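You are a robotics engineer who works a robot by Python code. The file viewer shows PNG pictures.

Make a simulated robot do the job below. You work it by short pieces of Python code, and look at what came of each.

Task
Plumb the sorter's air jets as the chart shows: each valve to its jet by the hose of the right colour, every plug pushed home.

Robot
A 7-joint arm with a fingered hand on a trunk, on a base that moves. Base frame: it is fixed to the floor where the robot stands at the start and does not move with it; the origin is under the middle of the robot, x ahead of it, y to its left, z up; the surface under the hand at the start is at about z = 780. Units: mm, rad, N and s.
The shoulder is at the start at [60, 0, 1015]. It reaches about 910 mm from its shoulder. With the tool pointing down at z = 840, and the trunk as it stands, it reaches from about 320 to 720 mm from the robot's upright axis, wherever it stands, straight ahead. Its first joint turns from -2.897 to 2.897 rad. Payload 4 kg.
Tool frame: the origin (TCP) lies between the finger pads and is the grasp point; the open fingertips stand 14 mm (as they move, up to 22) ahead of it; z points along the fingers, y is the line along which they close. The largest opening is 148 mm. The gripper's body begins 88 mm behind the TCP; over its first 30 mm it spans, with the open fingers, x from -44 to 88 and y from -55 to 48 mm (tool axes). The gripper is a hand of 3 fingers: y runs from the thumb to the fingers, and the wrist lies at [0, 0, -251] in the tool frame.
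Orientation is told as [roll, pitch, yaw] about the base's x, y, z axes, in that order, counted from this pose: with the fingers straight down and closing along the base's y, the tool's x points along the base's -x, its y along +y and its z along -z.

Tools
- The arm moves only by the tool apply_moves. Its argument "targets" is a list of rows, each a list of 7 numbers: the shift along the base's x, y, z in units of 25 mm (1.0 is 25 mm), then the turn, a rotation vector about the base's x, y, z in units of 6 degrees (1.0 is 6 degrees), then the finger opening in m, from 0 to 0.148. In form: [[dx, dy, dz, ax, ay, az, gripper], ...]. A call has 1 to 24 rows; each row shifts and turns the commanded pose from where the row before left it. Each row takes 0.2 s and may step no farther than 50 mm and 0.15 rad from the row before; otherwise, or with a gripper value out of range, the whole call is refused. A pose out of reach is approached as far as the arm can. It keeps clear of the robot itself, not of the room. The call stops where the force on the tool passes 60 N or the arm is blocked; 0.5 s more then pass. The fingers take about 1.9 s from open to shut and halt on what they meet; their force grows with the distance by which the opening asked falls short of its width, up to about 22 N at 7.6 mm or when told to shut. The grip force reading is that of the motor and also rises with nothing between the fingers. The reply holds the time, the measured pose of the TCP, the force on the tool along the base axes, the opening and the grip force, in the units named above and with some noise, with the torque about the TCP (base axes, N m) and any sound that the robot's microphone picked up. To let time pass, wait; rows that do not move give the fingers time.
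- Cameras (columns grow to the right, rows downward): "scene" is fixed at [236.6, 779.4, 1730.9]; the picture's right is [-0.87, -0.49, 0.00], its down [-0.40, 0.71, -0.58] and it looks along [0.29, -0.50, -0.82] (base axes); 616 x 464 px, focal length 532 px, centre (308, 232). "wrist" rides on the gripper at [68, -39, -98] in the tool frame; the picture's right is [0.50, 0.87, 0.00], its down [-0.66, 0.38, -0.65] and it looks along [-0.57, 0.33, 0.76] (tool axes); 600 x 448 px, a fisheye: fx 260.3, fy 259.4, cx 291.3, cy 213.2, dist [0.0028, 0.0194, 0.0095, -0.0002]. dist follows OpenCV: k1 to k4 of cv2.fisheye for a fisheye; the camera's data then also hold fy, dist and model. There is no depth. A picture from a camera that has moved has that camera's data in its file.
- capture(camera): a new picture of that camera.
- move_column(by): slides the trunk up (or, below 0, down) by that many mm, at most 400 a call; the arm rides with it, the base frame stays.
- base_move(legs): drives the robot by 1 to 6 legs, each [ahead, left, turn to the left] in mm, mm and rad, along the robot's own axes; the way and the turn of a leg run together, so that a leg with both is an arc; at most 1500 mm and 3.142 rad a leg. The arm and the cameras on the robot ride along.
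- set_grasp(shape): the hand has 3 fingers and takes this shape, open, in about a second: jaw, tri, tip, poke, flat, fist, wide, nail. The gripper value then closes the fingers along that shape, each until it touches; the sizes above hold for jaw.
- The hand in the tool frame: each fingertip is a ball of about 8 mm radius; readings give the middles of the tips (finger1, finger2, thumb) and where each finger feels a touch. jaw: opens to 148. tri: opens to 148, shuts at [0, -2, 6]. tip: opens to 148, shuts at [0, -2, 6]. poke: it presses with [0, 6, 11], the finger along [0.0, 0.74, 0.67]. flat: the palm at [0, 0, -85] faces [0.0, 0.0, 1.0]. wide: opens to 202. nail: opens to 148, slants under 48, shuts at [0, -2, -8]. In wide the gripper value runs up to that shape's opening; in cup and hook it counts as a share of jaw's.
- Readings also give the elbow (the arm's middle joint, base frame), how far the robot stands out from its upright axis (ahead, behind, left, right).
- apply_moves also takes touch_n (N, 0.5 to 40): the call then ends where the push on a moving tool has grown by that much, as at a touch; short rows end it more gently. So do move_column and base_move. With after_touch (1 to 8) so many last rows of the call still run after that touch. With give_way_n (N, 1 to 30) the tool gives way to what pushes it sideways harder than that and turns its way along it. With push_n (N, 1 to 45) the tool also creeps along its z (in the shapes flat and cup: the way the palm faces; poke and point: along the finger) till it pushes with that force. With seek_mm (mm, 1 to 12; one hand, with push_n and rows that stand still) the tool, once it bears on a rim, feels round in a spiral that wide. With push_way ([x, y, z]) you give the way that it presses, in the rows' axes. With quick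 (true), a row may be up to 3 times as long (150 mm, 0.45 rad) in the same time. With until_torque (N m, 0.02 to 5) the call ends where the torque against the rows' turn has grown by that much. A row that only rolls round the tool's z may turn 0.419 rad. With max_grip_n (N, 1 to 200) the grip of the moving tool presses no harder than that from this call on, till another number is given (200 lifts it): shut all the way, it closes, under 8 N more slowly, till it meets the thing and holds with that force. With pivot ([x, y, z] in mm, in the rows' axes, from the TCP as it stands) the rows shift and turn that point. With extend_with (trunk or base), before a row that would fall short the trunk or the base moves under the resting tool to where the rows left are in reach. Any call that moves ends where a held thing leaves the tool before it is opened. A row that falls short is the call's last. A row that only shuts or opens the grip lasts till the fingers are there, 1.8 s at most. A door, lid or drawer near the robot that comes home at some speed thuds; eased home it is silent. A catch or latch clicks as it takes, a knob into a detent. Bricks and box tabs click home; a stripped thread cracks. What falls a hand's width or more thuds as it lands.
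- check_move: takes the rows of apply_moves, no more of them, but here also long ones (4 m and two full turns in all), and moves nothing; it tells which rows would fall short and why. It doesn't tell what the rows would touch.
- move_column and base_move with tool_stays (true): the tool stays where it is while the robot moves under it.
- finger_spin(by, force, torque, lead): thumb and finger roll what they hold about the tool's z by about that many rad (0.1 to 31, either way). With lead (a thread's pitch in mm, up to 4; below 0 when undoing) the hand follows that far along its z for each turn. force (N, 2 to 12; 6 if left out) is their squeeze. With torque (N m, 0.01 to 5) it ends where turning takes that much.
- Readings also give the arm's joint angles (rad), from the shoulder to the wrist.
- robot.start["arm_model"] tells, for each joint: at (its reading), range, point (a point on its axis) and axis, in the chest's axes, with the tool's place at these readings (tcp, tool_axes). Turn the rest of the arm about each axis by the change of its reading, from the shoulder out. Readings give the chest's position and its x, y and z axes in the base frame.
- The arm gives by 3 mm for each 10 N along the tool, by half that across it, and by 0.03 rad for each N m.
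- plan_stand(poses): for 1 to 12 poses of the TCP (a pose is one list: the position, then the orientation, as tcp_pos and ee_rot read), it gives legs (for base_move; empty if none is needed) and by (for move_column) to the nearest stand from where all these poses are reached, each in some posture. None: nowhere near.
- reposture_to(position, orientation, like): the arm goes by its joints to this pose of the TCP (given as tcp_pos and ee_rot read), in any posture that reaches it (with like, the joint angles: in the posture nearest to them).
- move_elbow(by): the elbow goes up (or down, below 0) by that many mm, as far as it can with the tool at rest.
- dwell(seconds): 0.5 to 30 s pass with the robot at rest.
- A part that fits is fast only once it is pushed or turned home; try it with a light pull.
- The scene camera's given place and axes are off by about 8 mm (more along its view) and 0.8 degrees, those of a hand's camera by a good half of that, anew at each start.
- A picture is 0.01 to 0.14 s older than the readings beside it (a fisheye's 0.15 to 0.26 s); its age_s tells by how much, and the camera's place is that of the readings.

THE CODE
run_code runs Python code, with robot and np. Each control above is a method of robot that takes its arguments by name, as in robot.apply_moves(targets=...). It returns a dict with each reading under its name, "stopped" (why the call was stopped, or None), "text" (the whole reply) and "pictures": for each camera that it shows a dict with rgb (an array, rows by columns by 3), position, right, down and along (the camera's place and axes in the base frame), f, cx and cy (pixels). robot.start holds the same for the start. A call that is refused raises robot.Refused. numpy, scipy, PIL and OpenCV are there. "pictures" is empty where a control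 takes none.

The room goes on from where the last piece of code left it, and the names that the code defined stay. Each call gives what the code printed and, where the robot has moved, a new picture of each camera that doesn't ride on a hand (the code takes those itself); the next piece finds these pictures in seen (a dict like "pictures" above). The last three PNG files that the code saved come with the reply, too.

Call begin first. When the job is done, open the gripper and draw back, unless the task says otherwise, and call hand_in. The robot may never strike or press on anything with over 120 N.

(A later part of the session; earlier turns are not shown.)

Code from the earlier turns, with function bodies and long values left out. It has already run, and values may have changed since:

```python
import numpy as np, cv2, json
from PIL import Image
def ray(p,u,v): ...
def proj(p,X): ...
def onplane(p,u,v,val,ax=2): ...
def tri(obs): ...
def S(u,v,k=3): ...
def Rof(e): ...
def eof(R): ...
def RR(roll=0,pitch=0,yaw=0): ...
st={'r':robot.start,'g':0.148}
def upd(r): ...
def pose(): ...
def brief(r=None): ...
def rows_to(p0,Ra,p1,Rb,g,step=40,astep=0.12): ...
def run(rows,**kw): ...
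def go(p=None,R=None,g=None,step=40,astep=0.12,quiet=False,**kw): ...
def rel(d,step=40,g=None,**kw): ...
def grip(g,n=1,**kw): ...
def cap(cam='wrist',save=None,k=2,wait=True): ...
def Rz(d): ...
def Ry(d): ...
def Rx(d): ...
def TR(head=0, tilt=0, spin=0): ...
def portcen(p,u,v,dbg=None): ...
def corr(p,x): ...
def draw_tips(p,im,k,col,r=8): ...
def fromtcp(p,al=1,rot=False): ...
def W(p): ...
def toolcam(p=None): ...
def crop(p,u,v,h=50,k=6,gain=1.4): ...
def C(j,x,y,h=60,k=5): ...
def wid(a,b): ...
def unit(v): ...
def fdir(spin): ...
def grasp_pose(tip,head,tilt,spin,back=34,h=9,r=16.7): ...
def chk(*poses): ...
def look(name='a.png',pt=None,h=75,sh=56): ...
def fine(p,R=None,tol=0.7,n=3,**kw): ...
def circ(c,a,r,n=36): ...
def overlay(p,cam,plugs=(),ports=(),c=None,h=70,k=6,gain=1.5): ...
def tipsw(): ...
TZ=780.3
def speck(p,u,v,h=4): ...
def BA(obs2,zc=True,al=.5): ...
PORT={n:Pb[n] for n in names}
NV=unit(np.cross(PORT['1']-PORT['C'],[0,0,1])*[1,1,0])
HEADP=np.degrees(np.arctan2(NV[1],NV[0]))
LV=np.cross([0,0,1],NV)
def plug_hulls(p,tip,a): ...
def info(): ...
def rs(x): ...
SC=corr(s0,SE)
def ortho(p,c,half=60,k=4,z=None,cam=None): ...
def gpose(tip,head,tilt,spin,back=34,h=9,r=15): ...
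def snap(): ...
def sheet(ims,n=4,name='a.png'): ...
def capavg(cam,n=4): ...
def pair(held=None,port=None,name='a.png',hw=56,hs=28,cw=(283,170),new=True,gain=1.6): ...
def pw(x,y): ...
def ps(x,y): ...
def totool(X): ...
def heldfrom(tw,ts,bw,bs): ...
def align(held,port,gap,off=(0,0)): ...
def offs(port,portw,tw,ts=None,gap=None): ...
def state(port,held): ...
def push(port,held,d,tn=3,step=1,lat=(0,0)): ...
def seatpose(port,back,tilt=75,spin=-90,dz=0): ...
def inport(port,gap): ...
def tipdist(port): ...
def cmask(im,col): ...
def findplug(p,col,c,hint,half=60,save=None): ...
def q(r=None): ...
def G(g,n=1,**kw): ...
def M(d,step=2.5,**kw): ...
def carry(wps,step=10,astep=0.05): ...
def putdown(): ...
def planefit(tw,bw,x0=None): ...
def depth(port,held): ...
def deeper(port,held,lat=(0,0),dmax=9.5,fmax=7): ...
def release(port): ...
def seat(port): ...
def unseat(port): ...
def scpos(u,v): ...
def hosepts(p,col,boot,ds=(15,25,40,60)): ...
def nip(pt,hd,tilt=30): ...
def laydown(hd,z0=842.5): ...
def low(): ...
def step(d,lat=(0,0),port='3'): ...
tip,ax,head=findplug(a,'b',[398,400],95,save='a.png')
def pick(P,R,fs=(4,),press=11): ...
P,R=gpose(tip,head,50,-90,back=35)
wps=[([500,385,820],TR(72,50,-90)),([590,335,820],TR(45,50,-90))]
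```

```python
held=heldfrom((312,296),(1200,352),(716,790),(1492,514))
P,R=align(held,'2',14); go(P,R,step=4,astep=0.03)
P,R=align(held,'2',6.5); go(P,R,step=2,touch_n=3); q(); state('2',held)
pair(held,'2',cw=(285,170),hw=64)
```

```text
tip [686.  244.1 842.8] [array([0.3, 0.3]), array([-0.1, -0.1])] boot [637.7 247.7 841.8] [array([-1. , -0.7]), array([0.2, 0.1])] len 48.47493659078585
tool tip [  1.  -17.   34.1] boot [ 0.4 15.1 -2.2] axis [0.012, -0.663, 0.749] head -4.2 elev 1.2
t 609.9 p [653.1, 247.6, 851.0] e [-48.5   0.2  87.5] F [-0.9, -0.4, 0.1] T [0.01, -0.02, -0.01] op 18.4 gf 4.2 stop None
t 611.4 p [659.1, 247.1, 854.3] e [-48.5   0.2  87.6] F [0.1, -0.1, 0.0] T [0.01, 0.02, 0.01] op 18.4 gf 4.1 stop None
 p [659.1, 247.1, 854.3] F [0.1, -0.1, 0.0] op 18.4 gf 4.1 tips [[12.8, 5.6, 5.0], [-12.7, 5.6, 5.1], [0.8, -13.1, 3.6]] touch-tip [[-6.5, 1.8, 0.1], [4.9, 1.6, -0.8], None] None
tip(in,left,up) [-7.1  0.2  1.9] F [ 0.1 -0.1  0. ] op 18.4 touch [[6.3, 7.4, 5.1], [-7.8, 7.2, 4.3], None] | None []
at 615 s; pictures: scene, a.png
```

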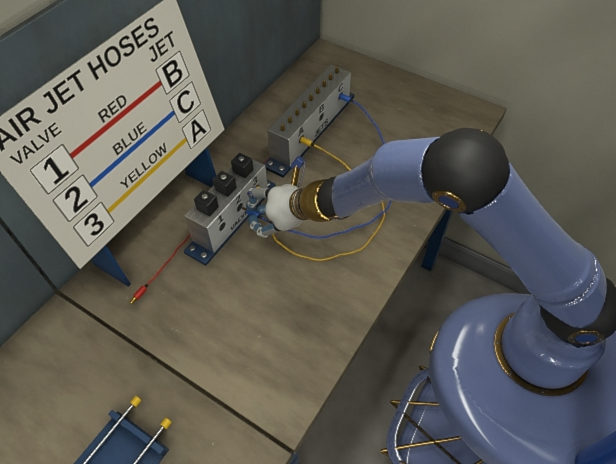

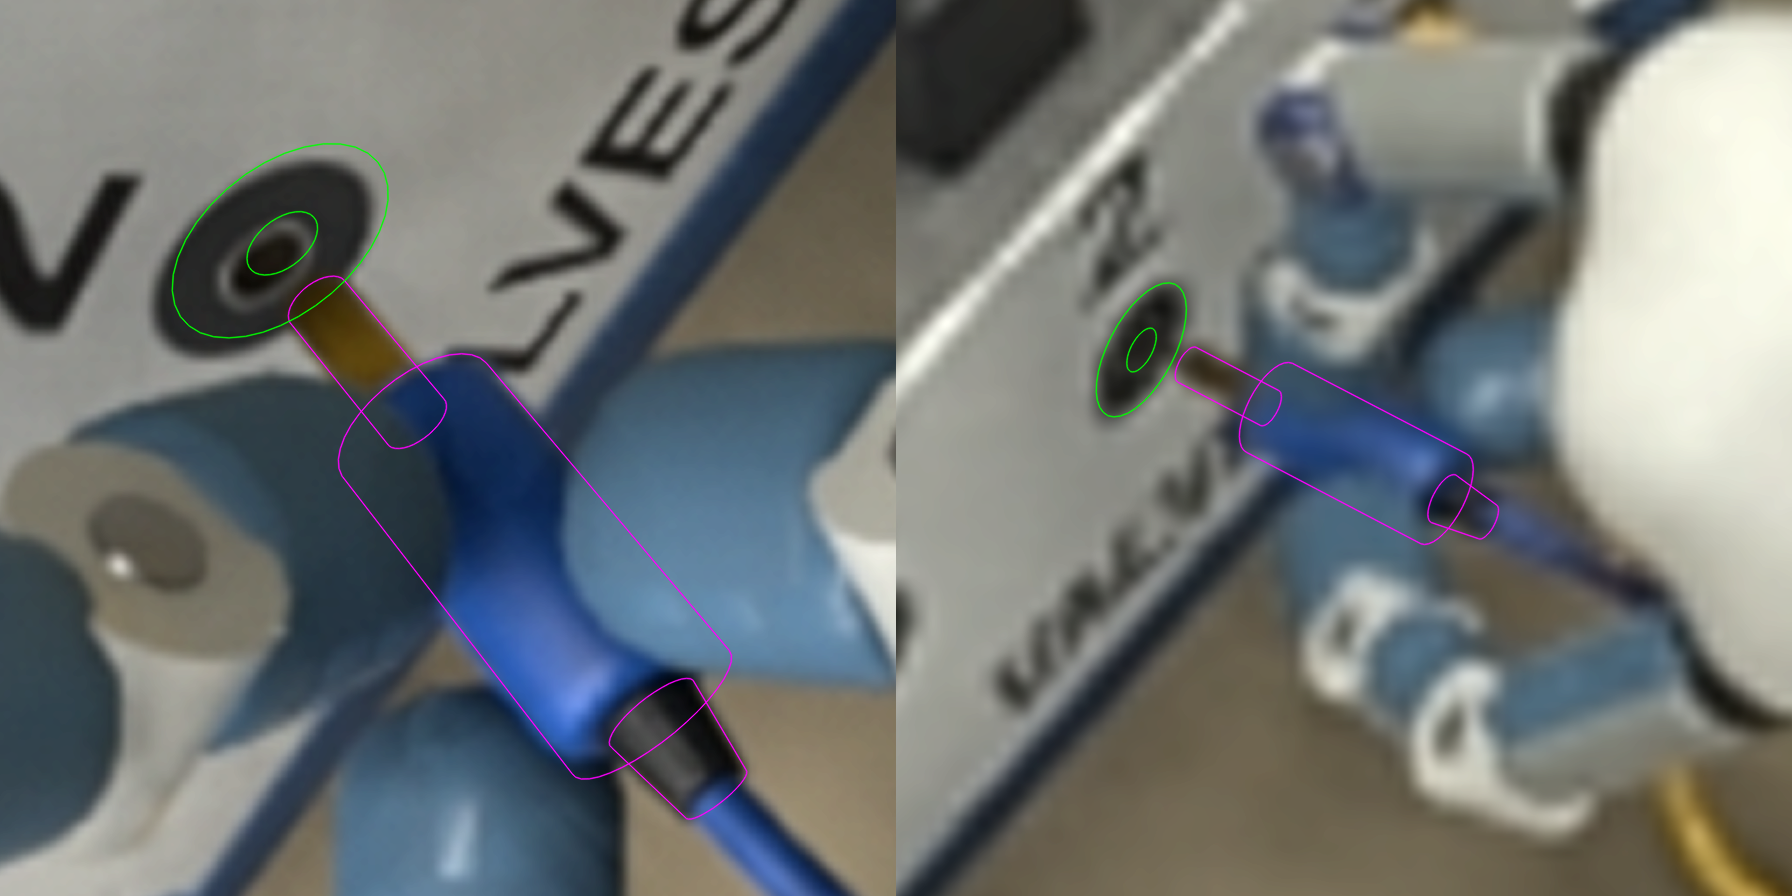

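```python
o=offs('2',(266,261),(316,299),(1184,366))
r=push('2',held,-o[0]-3,tn=2.5,step=1.5,lat=(-o[1],-o[2]))
r=push('2',held,7.5,tn=2.5,step=1); q()
pair(held,'2',cw=(285,170),hw=64,gain=2.0)
```

```text
res [array([0.1, 0.1]), array([-0. , -0.1])]
cam shift [ 0.2 -1.7 -0.8] tip rel port (in,left,up) [-6.13, -1.12, -0.35]
tip(in,left,up) [-4.2 -0.1  2. ] F [-0.2 -0.1  0.2] op 18.4 touch [[6.4, 7.5, 4.8], [-7.4, 7.3, 5.4], None] | None []
tip(in,left,up) [2.6 0.1 1. ] F [-2.5 -0.8 -0.6] op 18.6 touch [[6.3, 7.4, 5.0], [-7.2, 6.4, 5.5], None] | None []
 p [668.8, 246.5, 853.5] F [-2.5, -0.7, -0.6] op 18.6 gf 4.0 tips [[12.8, 5.6, 5.0], [-13.3, 6.0, 3.4], [0.8, -13.1, 3.6]] touch-tip [[-6.5, 1.8, 0.0], [6.1, 0.4, 2.1], None] None
at 624 s; pictures: scene, a.png
```

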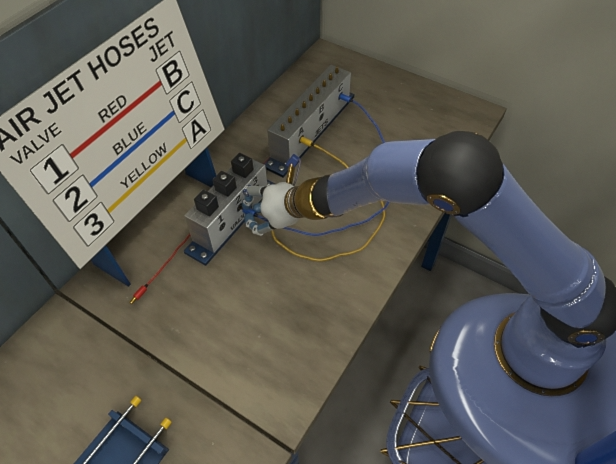

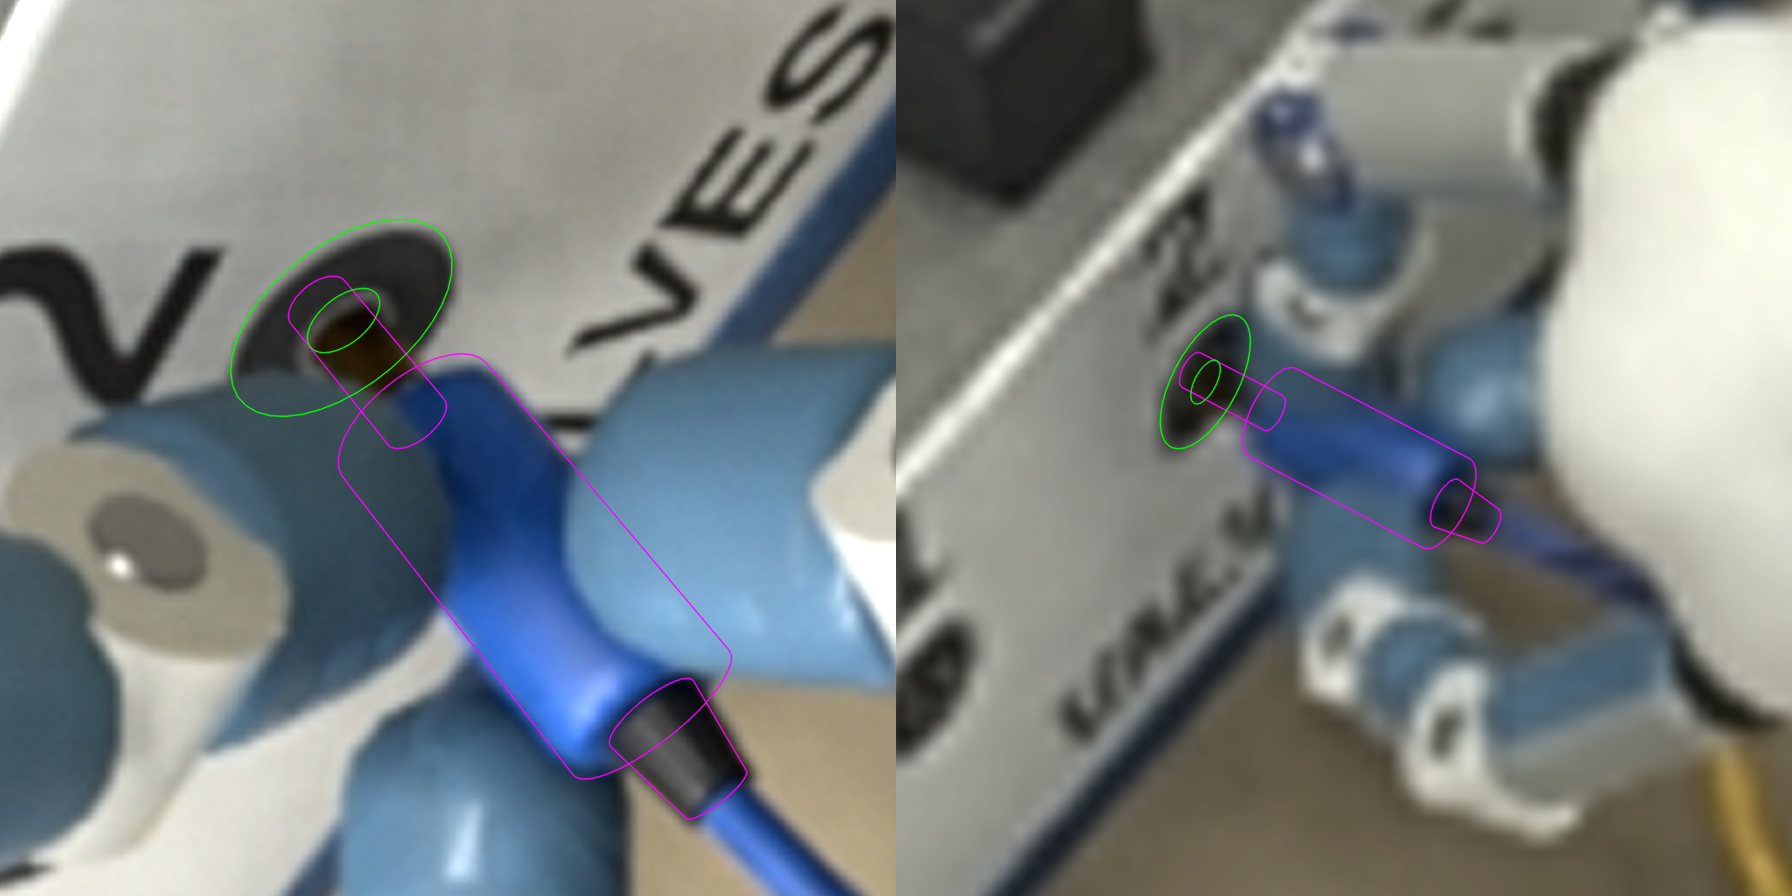

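```python
G(0.0,n=2,max_grip_n=8)
deeper('2',held,(0,0),dmax=9,fmax=7)
pair(inport('2',5),'2',cw=(285,170),hw=64,gain=2.0); q()
```

```text
p [668.6, 246.5, 853.6] F [-2.6, 0.5, -0.4] op 16.6 gf 8.1 tips [[12.5, 5.1, 4.3], [-11.8, 5.4, 3.9], [0.2, -8.5, 1.8]] touch-tip [[-5.5, 1.3, 0.9], [4.4, 0.4, 1.2], None] None
tip(in,left,up) [ 4.3 -0.4  2.8] F [-3.9 -0.1  0.3] op 16.9 touch [[5.9, 6.0, 4.5], [-7.5, 5.6, 4.7], None] | None []
tip(in,left,up) [ 6.1 -0.2  1.6] F [-6.5  0.2 -0.1] op 17.0 touch [[6.1, 6.3, 5.9], [-6.7, 6.7, 4.6], None] | None []
tip(in,left,up) [ 7.5 -0.5  1.9] F [-6.2  0.2  0.3] op 17.0 touch [[5.9, 6.0, 4.7], [-6.8, 5.0, 4.7], None] | None []
tip(in,left,up) [ 9.2 -1.1  1.8] F [-6.3 -0.7 -0.2] op 17.2 touch [[6.8, 7.3, 4.8], [-6.9, 6.6, 4.7], None] | None []
 p [675.5, 245.4, 853.6] F [-6.4, 0.3, -0.2] op 17.0 gf 8.2 tips [[12.5, 5.1, 4.3], [-11.8, 5.4, 3.9], [0.2, -8.5, 1.8]] touch-tip [[-6.7, 0.5, 0.7], [4.5, 1.5, 1.1], None] None
at 634 s; pictures: scene, a.png
```

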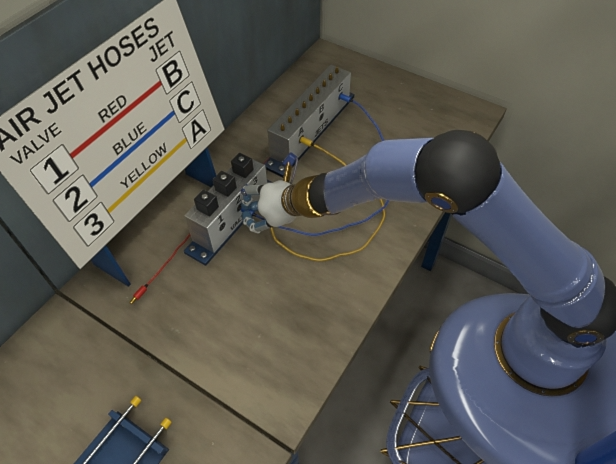

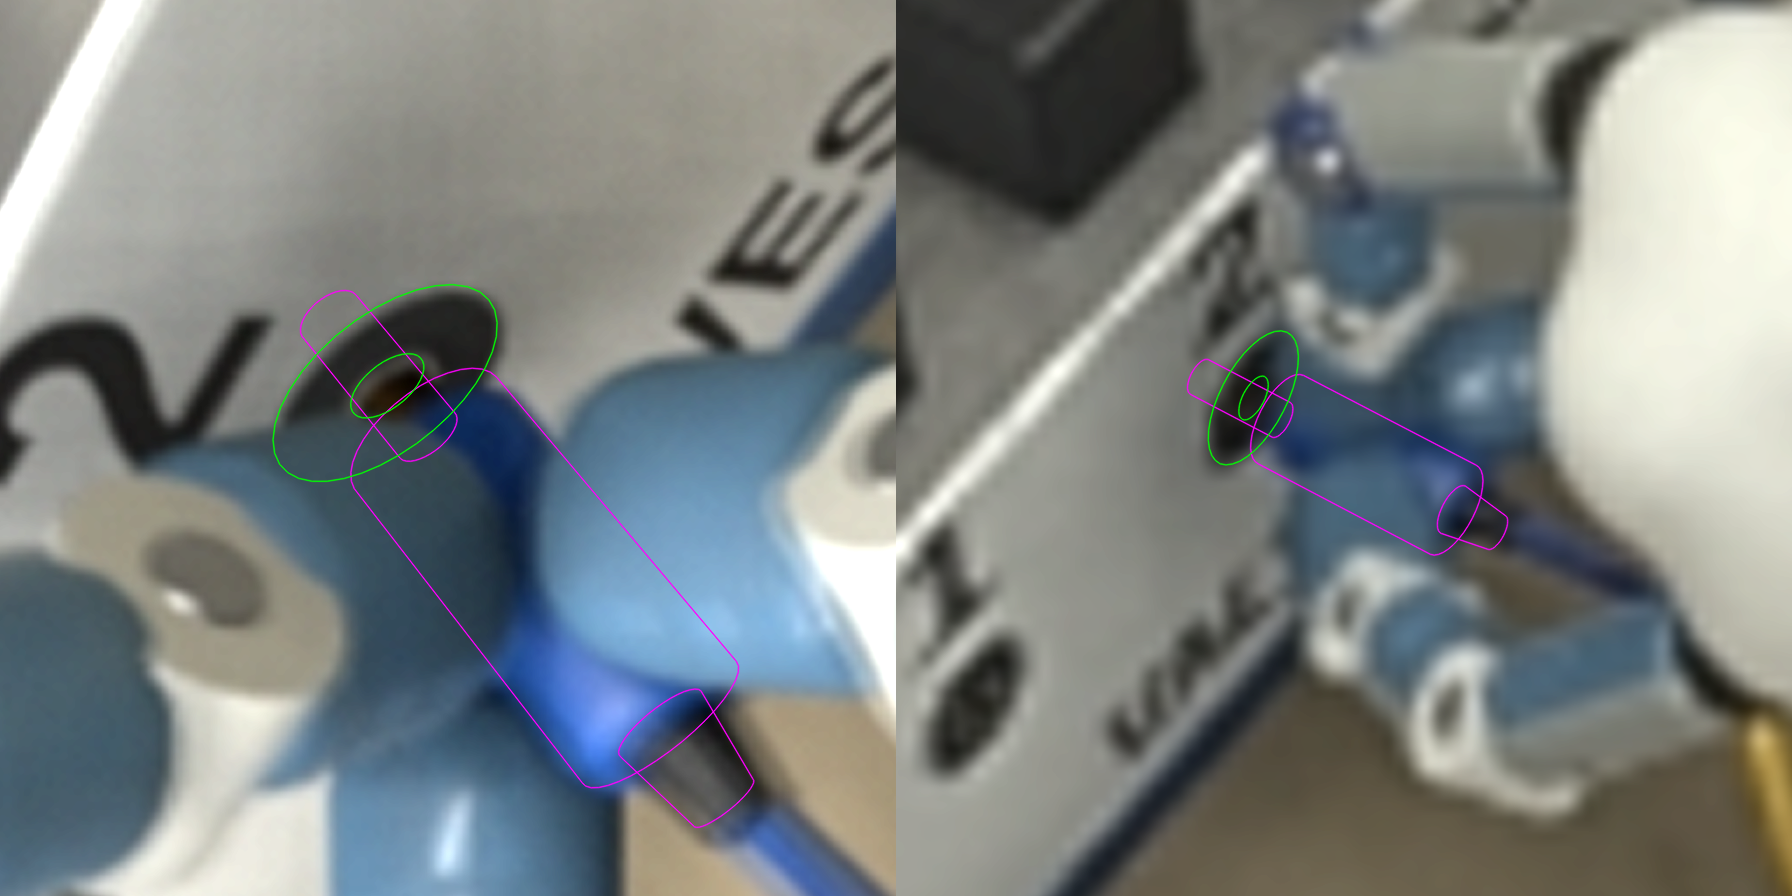

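```python
release('2')
P,R=seatpose('2',50,60,dz=1.5); chk((P,R),seatpose('2',35,60))
go(P,R,step=4,astep=0.04); print(P,st['r']['joint angles']); tipdist('2')
pair(inport('2',5),'2',cw=(285,175),hw=74,gain=1.8,hs=37)
```

```text
p [675.1, 245.9, 853.7] F [1.6, -0.2, -1.6] op 14.0 gf 7.7 tips [[11.7, 2.8, 3.6], [-10.9, 2.4, 4.9], [-0.2, -8.5, 2.1]] touch-tip [[-5.0, 2.9, 6.3], [3.8, 2.9, 5.2], None] None
 p [674.0, 245.1, 854.1] F [-0.4, -0.5, 0.6] op 20.8 gf 0.0 tips [[16.8, 8.9, 5.6], [-16.5, 8.4, 5.7], [1.1, -18.6, 6.1]] touch-tip None None
 p [664.9, 246.0, 853.0] F [-0.8, -0.1, 0.9] op 20.7 gf 0.0 tips [[16.2, 9.9, 5.6], [-16.5, 8.4, 5.7], [1.1, -18.6, 6.1]] touch-tip None None
 p [664.9, 245.7, 852.6] F [1.1, 0.6, 0.1] op 26.9 gf 0.1 tips [[19.6, 11.1, 6.1], [-18.0, 10.9, 6.1], [-0.2, -21.6, 6.0]] touch-tip None None
 p [657.7, 246.7, 853.7] F [-0.2, 0.3, 0.8] op 26.9 gf 0.2 tips [[19.6, 11.1, 6.1], [-18.0, 10.9, 6.1], [-0.2, -21.6, 6.0]] touch-tip None None
2 rows: every row is in reach
fingertips at the last pose, as now bent (base frame): [[663.0, 227.0, 834.0], [665.0, 265.0, 834.0], [680.0, 245.0, 862.0]]
t 642.9 p [649.8, 248.3, 847.8] e [-59.8  -0.2  86.6] F [-0.8, -0.3, -0.4] T [0.01, 0.02, 0.01] op 27.0 gf 0.1 stop None
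[648.6 247.1 846.6] [-0.717, 0.874, -0.857, 2.161, 2.855, 0.764, 0.817]
tips(in,left,up) [-48.9   1.3   2.7] F [-0.8 -0.3 -0.4] op 27.0 touch [] | None []
at 643 s; pictures: scene, a.png
```

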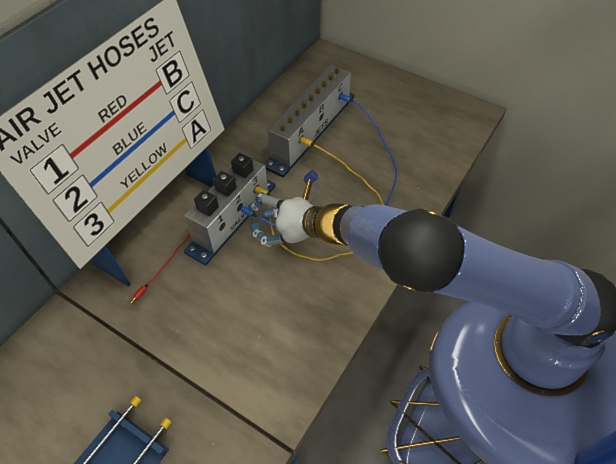

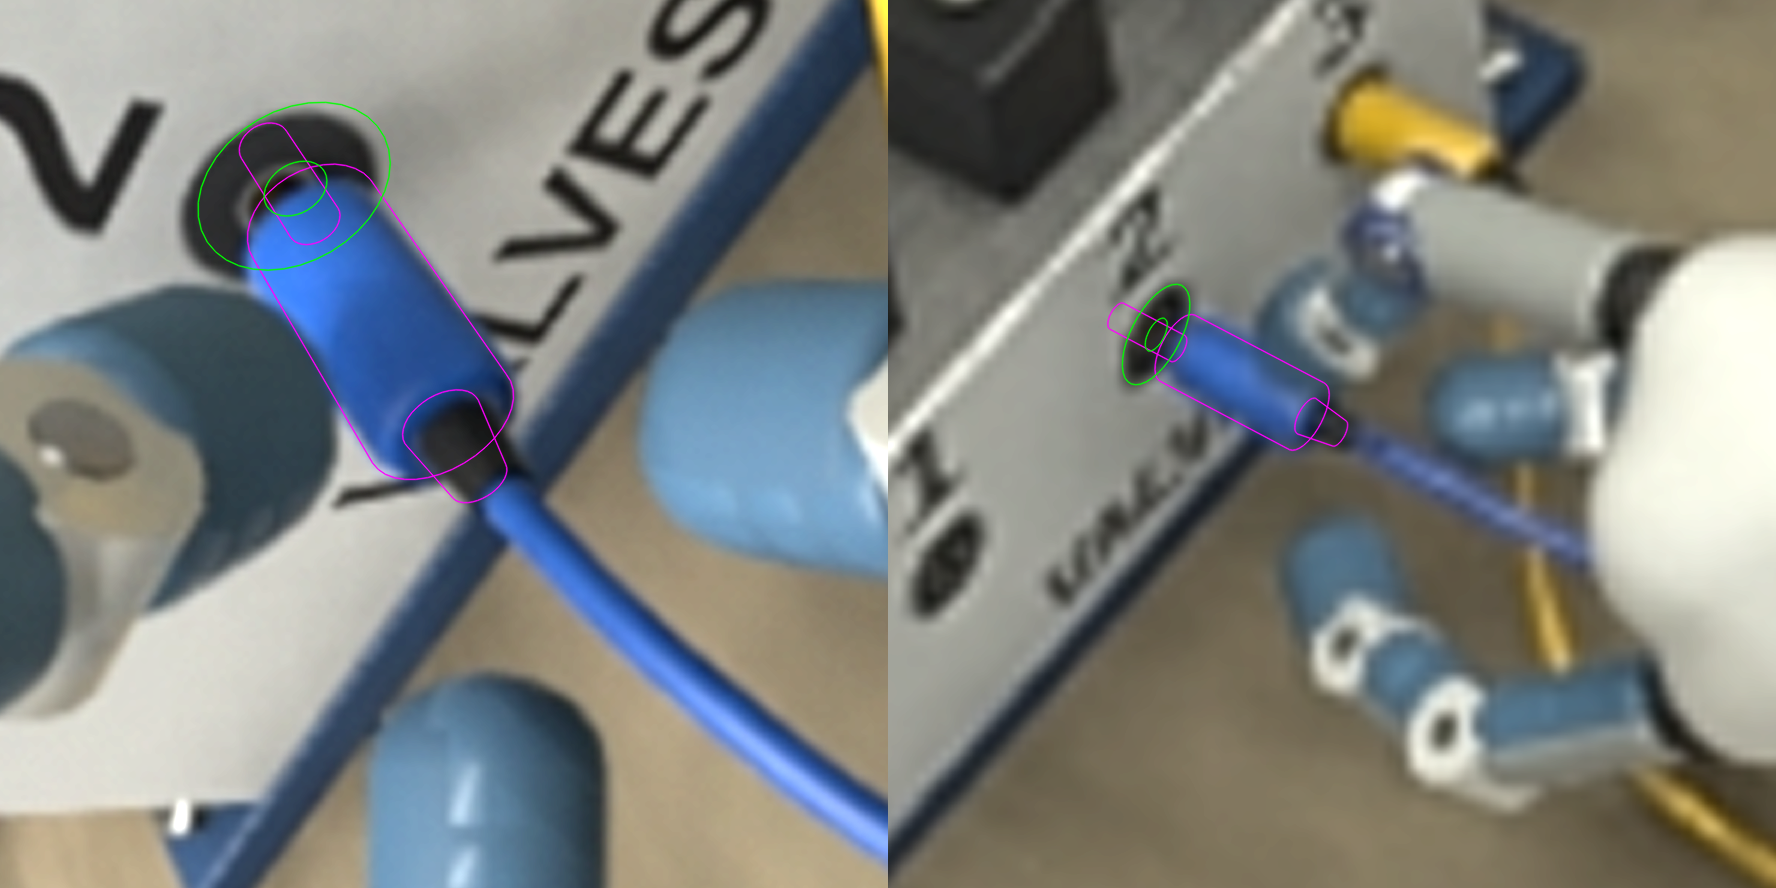

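```python
def seat(port):
    G(0.0,max_grip_n=4); G(0.0,n=2); tipdist(port); snapped=False
    for i in range(20):
        F=np.array(st['r'].get('mean force',st['r']['wrist_force']))
        f,sn=step(1.8,(np.clip(F@LV*.25,-.4,.4),np.clip((F[2]-0.7)*.35,-.6,.8)),port); snapped|=sn
        if f<-28 or st['r']['stopped']: break
        p,R=pose()
        if (p+R@[0,0,5]-PORT[port])@NV>-33: print('too deep'); break
    print('snapped',snapped); return snapped
M(-NV*2-LV*0.7+[0,0,-1],step=2); sn=seat('2')
if sn: unseat('2')
else: pair(inport('2',0),'2',cw=(285,175),hw=74,gain=1.8,hs=37)
```

```text
p [647.2, 246.1, 846.5] F [0.5, 0.1, -0.5] op 27.0 gf 0.1 tips [[19.6, 11.1, 6.1], [-18.0, 10.9, 6.1], [-0.2, -21.6, 6.0]] touch-tip None None
 p [645.2, 246.1, 845.7] F [-4.0, 0.1, 0.0] op 0.0 gf 3.6 tips [[7.8, 5.1, 8.2], [-7.2, 5.3, 8.1], [0.0, -4.5, 6.8]] touch-tip None None
 p [645.3, 246.1, 845.5] F [-3.7, -0.2, -0.4] op 0.0 gf 3.4 tips [[6.6, 5.2, 8.3], [-7.7, 5.4, 7.8], [0.0, -4.5, 6.8]] touch-tip None None
tips(in,left,up) [-53.3  -1.2   0.4] F [-3.7 -0.4 -0.4] op 0.0 touch [] | None []
tips(in,left,up) [-52.6  -1.    1.9] F [-6.9  0.  -0.3] op 0.0 touch [] | None []
tips(in,left,up) [-51.8  -3.4   1.6] F [-9.   0.7  0.1] op 0.0 touch [None, None, [-44.3, -5.2, 0.8]] | None []
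tips(in,left,up) [-51.1  -1.4   0.1] F [-11.3  -0.1   1.6] op 0.0 touch [None, None, [-43.2, -1.3, -0.8]] | None []
tips(in,left,up) [-50.7  -1.7   0.3] F [-13.1   0.7   0.3] op 0.0 touch [None, None, [-43.5, -2.4, -0.7]] | None []
tips(in,left,up) [-49.3  -1.1   1. ] F [-15.5  -0.5   1.6] op 0.0 touch [None, None, [-42.2, -0.7, -1.3]] | None []
tips(in,left,up) [-48.3  -1.5   1.2] F [-17.6  -0.8   0.9] op 0.0 touch [None, None, [-41.8, -1.9, -1.7]] | None []
tips(in,left,up) [-47.4  -2.6   0.3] F [-19.1  -1.1   1.9] op 0.0 touch [None, None, [-41.9, -1.8, -2.1]] | None []
tips(in,left,up) [-46.8  -2.9   3.3] F [-21.3  -0.2   1.9] op 0.0 touch [None, None, [-43.2, -2.2, -0.6]] | None []
tips(in,left,up) [-44.6  -3.8   2.2] F [-21.8  -1.3   1.4] op 0.0 touch [None, [-42.4, 0.8, -3.6], [-40.8, -3.1, -1.1]] | None []
tips(in,left,up) [-43.4  -3.2   2.5] F [-23.8   0.1   2.8] op 0.0 touch [None, [-40.0, 0.3, -4.9], [-40.6, -2.7, -1.5]] | None []
tips(in,left,up) [-42.9  -1.9   3.8] F [-25.7  -0.6   1.7] op 0.0 touch [None, [-39.6, 2.4, -3.1], [-39.0, -0.8, -1.2]] | None []
tips(in,left,up) [-41.6  -1.8   3.1] F [-28.1   0.1   3.4] op 0.0 touch [None, [-39.8, 2.2, -5.4], [-38.6, -1.3, -1.1]] | None []
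snapped False
at 655 s; pictures: scene, a.png
```

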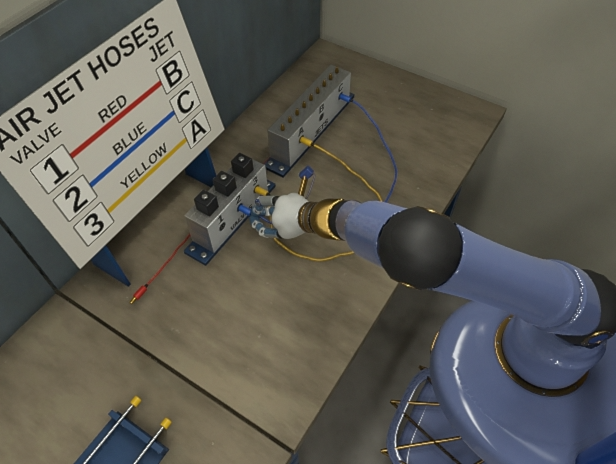

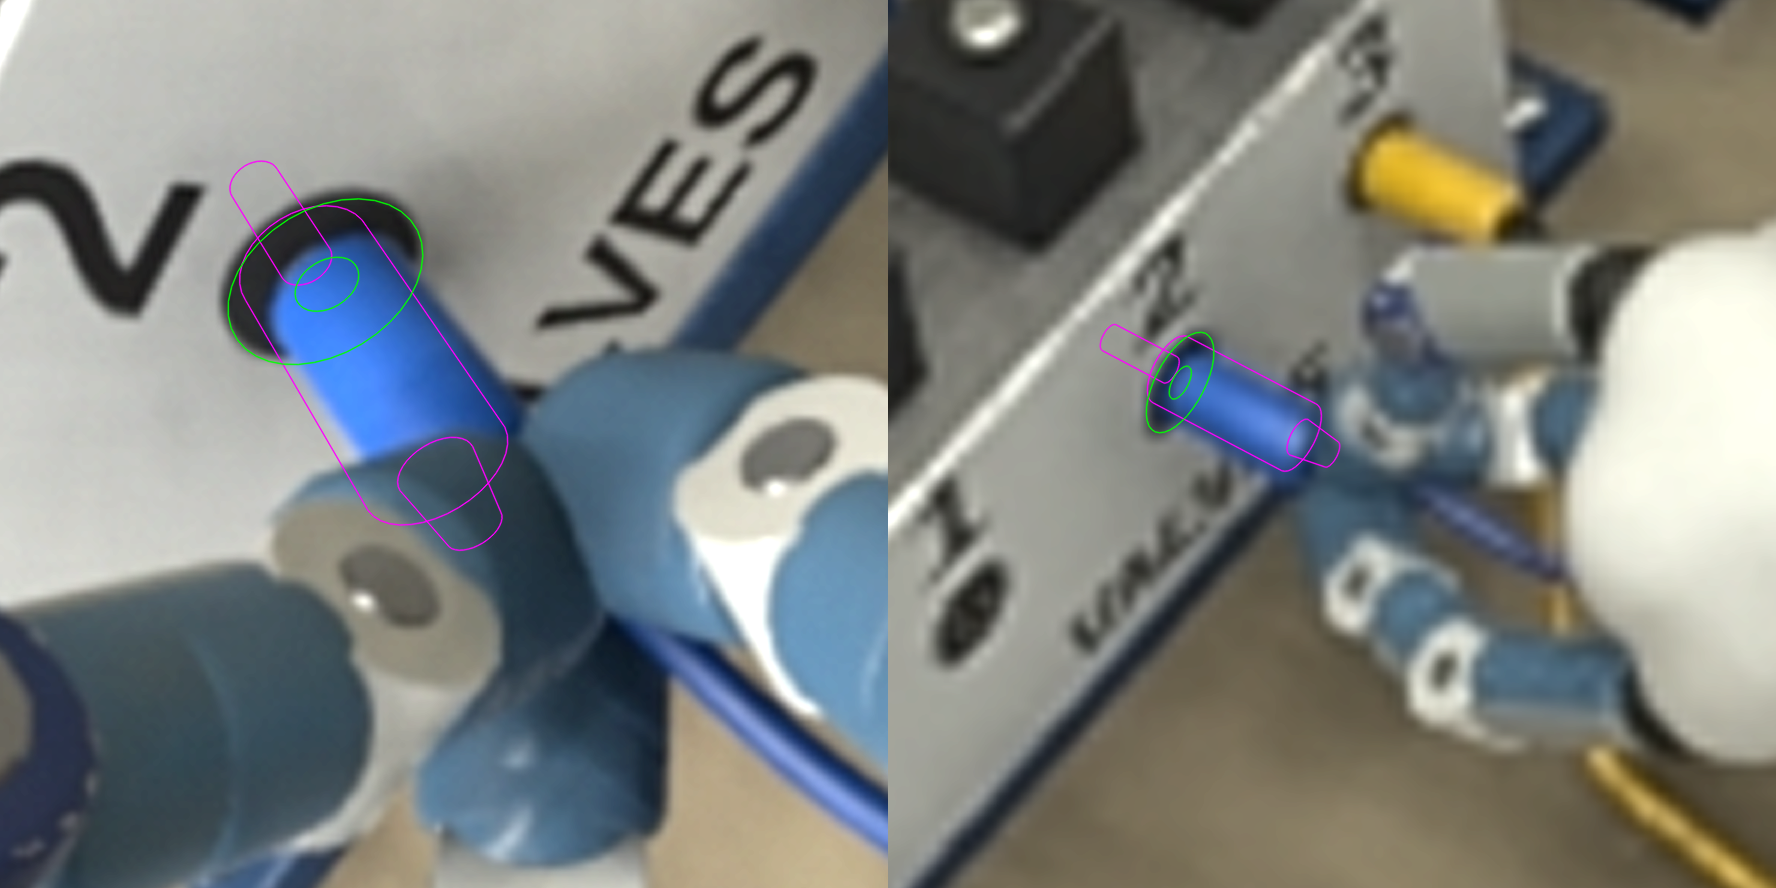

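```python
sn=False
for d,lat in [(-2,(0,0)),(0,(0.7,1.2)),(0,(0.5,1.2))]: f,s_=step(d,lat,'2'); sn|=s_
for i in range(5):
    F=np.array(st['r']['wrist_force']); f,s_=step(1.2,(np.clip(F@LV*.2,-.4,.4),np.clip(F[2]*.3,-.6,.6)),'2'); sn|=s_
    if f<-30: break
print(sn)
```

```text
tips(in,left,up) [-39.9  -3.    5. ] F [-17.1   1.    2.4] op 0.0 touch [None, [-37.1, 0.7, -2.0], [-36.7, -2.8, 1.3]] | None []
tips(in,left,up) [-39.8  -2.9   5.5] F [-17.4   0.8   0.6] op 0.0 touch [None, [-37.3, 0.3, -2.8], [-38.4, -2.4, 1.5]] | None []
tips(in,left,up) [-39.9  -2.3   6.8] F [-17.5  -0.    2.5] op 0.0 touch [None, [-36.6, 1.9, -1.0], [-37.0, -3.3, 2.5]] | None []
tips(in,left,up) [-39.5  -2.4   7. ] F [-21.1   0.7   1.4] op 0.0 touch [None, [-36.6, 1.2, -1.8], [-37.6, -3.1, 2.7]] | None []
tips(in,left,up) [-39.4  -2.4   7.2] F [-21.5   1.3   1.3] op 0.0 touch [None, [-37.0, 1.0, -1.7], [-37.4, -3.6, 1.9]] | None []
tips(in,left,up) [-38.7  -0.    5.8] F [-23.7   0.8   0.7] op 0.0 touch [None, [-35.9, 3.9, -3.4], [-37.2, 0.2, 1.3]] | None []
tips(in,left,up) [-38.6   0.2   5.9] F [-25.   -0.    0.8] op 0.0 touch [None, [-36.1, 4.1, -3.2], [-37.0, 0.3, 1.9]] | None []
tips(in,left,up) [-37.2   1.2   7. ] F [-26.9   1.8   2.3] op 0.0 touch [None, [-35.8, 2.9, -1.9], [-35.3, -0.5, 1.8]] | None []
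False
at 660 s; pictures: scene
```

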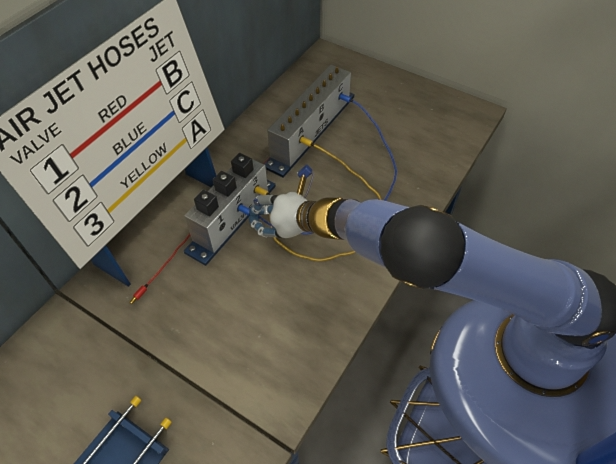

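```python
def upd(r):
    st['r']=r
    for l in r['text'].split('\n'):
        if l.startswith('heard'): print('   >>',r['clock'],l)
    return r
unseat('2')
```

```text
tips(in,left,up) [-41.5   0.    7. ] F [-3.3  1.4 -0.8] op 0.0 touch [] | None []
 p [659.5, 245.5, 851.6] F [-1.1, -0.2, -0.7] op 35.0 gf 0.1 tips [[21.5, 13.2, 5.7], [-22.6, 13.4, 5.6], [0.1, -25.0, 5.8]] touch-tip None None
t 664.1 p [653.5, 246.2, 877.5] e [-42.2   0.1  86.5] F [-0.5, 0.4, -0.6] T [-0.02, 0.01, -0.05] op 35.4 gf 0.1 stop None
at 665 s; pictures: scene, a.png
```

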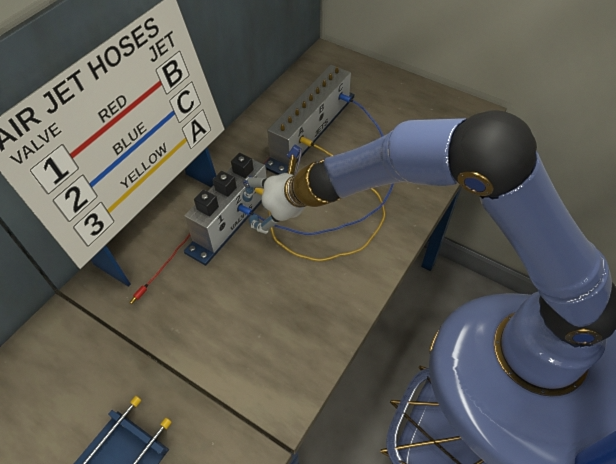

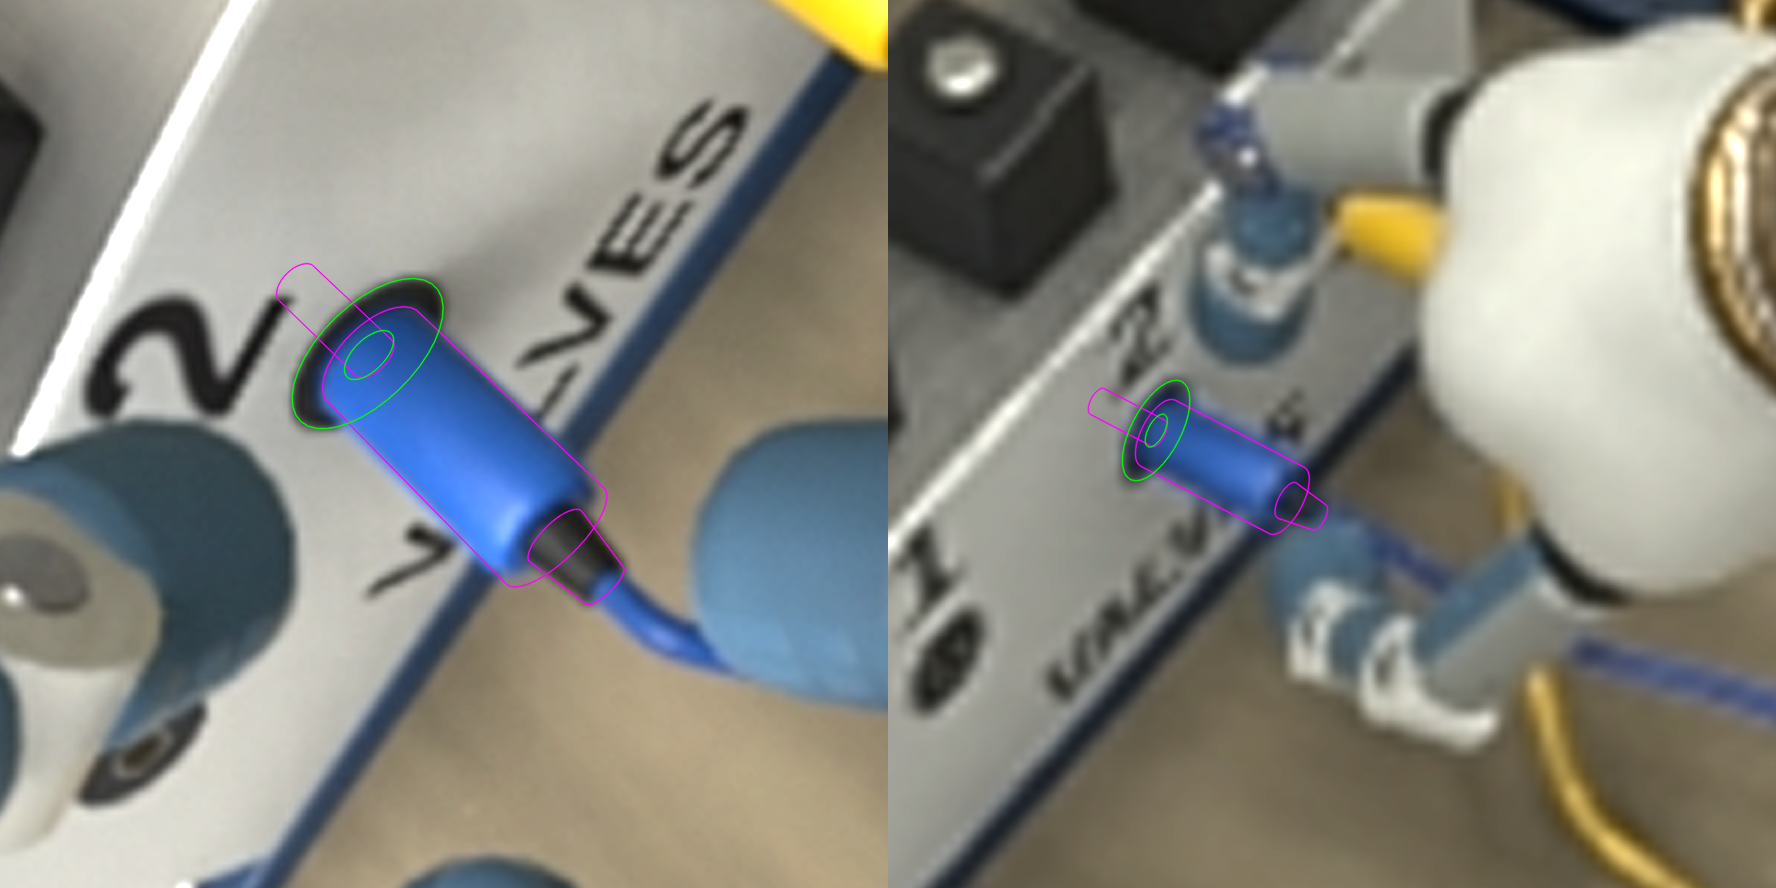

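```python
go(pose()[0]+[-35,10,50],quiet=True)
go([540,340,1000],TR(20,10,-90),g=0.04,quiet=True); print(st['r']['joint angles'])
for yaw in [60,0,-50,-90]:
    print(yaw,end=' '); chk(([540,340,1000],TR(yaw,0,0)))
print(st['r']['text'])
```

```text
[0.702, 0.508, 1.157, 1.66, 2.628, -1.122, 0.201]
60 2 rows: every row is in reach
fingertips at the last pose, as now bent (base frame): [[517.0, 327.0, 995.0], [541.0, 368.0, 995.0], [565.0, 326.0, 995.0]]
0 4 rows: every row is in reach
fingertips at the last pose, as now bent (base frame): [[517.0, 355.0, 995.0], [565.0, 354.0, 995.0], [541.0, 313.0, 995.0]]
-50 6 rows: every row is in reach
fingertips at the last pose, as now bent (base frame): [[536.0, 368.0, 995.0], [567.0, 331.0, 995.0], [519.0, 322.0, 995.0]]
-90 6 rows: every row is in reach
fingertips at the last pose, as now bent (base frame): [[555.0, 364.0, 995.0], [555.0, 316.0, 995.0], [513.0, 340.0, 995.0]]
clock: 667.5
tcp_pos: [539.1, 339.1, 1000.0]
ee_rot: [-0.177, -0.004, 1.925]
wrist_force: [0.8, 0.2, -0.4]
wrist_torque: [0.0, 0.02, 0.0]
opening: 40.5
grasp_force: 0.0
shape: tip
fingertips: [[23.7, 14.3, 6.3], [-23.9, 13.9, 6.5], [0.3, -28.3, 6.2]]
joint angles: [0.702, 0.508, 1.157, 1.66, 2.628, -1.122, 0.201]
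elbow: [219.0, 172.7, 1305.4]
joints allow a turn about the tool's z of: [2.967, -3.665]
trunk travel left (down, up): [-453.0, 137.0]
robot x, y, heading: [3.4, 260.7, 0.002]
stands out: [606.0, 285.0, 329.0, 288.0]
chest position: [0.0, 261.2, 1017.9]
chest axes: [[1.0, -0.0001, -0.0001], [0.0001, 1.0, 0.0], [0.0001, 0.0, 1.0]]
at 667 s; pictures: scene
```

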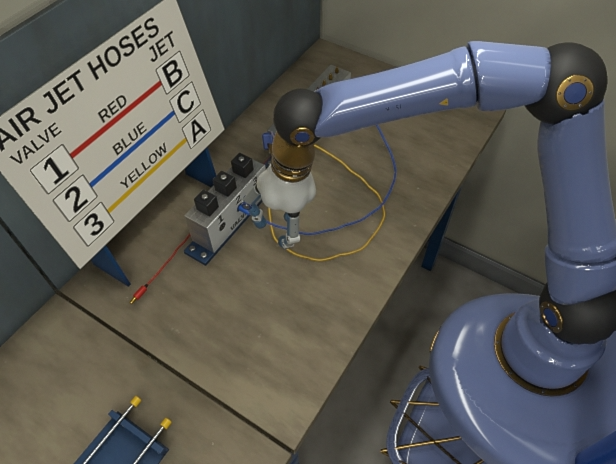

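```python
go([440,300,1080],TR(110,0,0),quiet=True)
r=upd(robot.reposture_to(position=[440,300,1080],orientation=[float(x) for x in eof(TR(-90,0,0))],like=[-0.1,-0.1,0,1.7,0,1.5,0.4])); brief(); print(r['joint angles'])
r=upd(robot.base_move(legs=[[25,130,0]])); brief(); print(r['robot x, y, heading'],r['chest position'],r['stands out'])
chk(([700,460,900],TR(60,30,150)),([760,450,860],TR(60,30,150)),([787,447,797],TR(60,30,150)))
```

```text
t 673.2 p [439.7, 299.0, 1079.5] e [ -0.2   0.2 -89.8] F [0.0, -0.2, -0.8] T [-0.02, 0.01, -0.02] op 40.6 gf 0.1 stop None
[0.117, 0.065, 0.229, 1.686, -0.012, 1.395, 0.113]
t 674.8 p [464.9, 430.0, 1079.2] e [ -0.2   0.1 -89.8] F [-0.4, 0.0, -0.4] T [-0.02, 0.0, -0.04] op 40.6 gf 0.0 stop None
[25.7, 392.1, 0.001] [25.4, 391.2, 1018.1] [489.0, 310.0, 329.0, 310.0]
4 rows: every row is in reach
fingertips at the last pose, as now bent (base frame): [[801.0, 470.0, 806.0], [804.0, 426.0, 786.0], [762.0, 451.0, 786.0]]
at 675 s; pictures: scene
```

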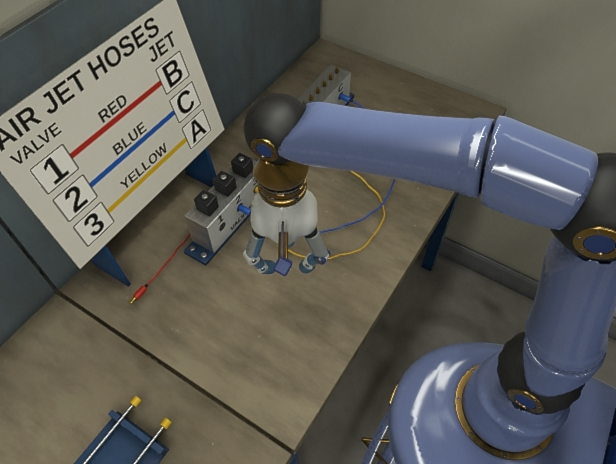

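```python
go([640,470,930],TR(58,30,150),quiet=True); go([700,470,860],TR(58,30,150),g=0.06,step=20); print(st['r']['joint angles'],st['r']['elbow'])
a=cap(save='a.png'); im,X=ortho(a,[770,450],120,4,z=TZ+2); Image.fromarray(cv2.convertScaleAbs(im,alpha=1.6)).save('b.png')
print('chart corner',onplane(SC,*S(243,805),920),onplane(SC,*S(673,385),920),'foot',onplane(SC,*S(388,856),780))
```

```text
t 678.0 p [699.8, 468.3, 862.0] e [ 16.1  25.7 -88.3] F [0.1, 0.6, 1.7] T [0.01, 0.0, -0.01] op 59.8 gf 0.0 stop None
[0.223, 0.792, 0.274, 1.405, 0.393, 0.737, -0.281] [346.2, 341.7, 1231.1]
chart corner [833.5 544.9 920. ] [811.9 124.3 920. ] foot [821.8 486.7 780. ]
at 678 s; pictures: scene, a.png, b.png
```

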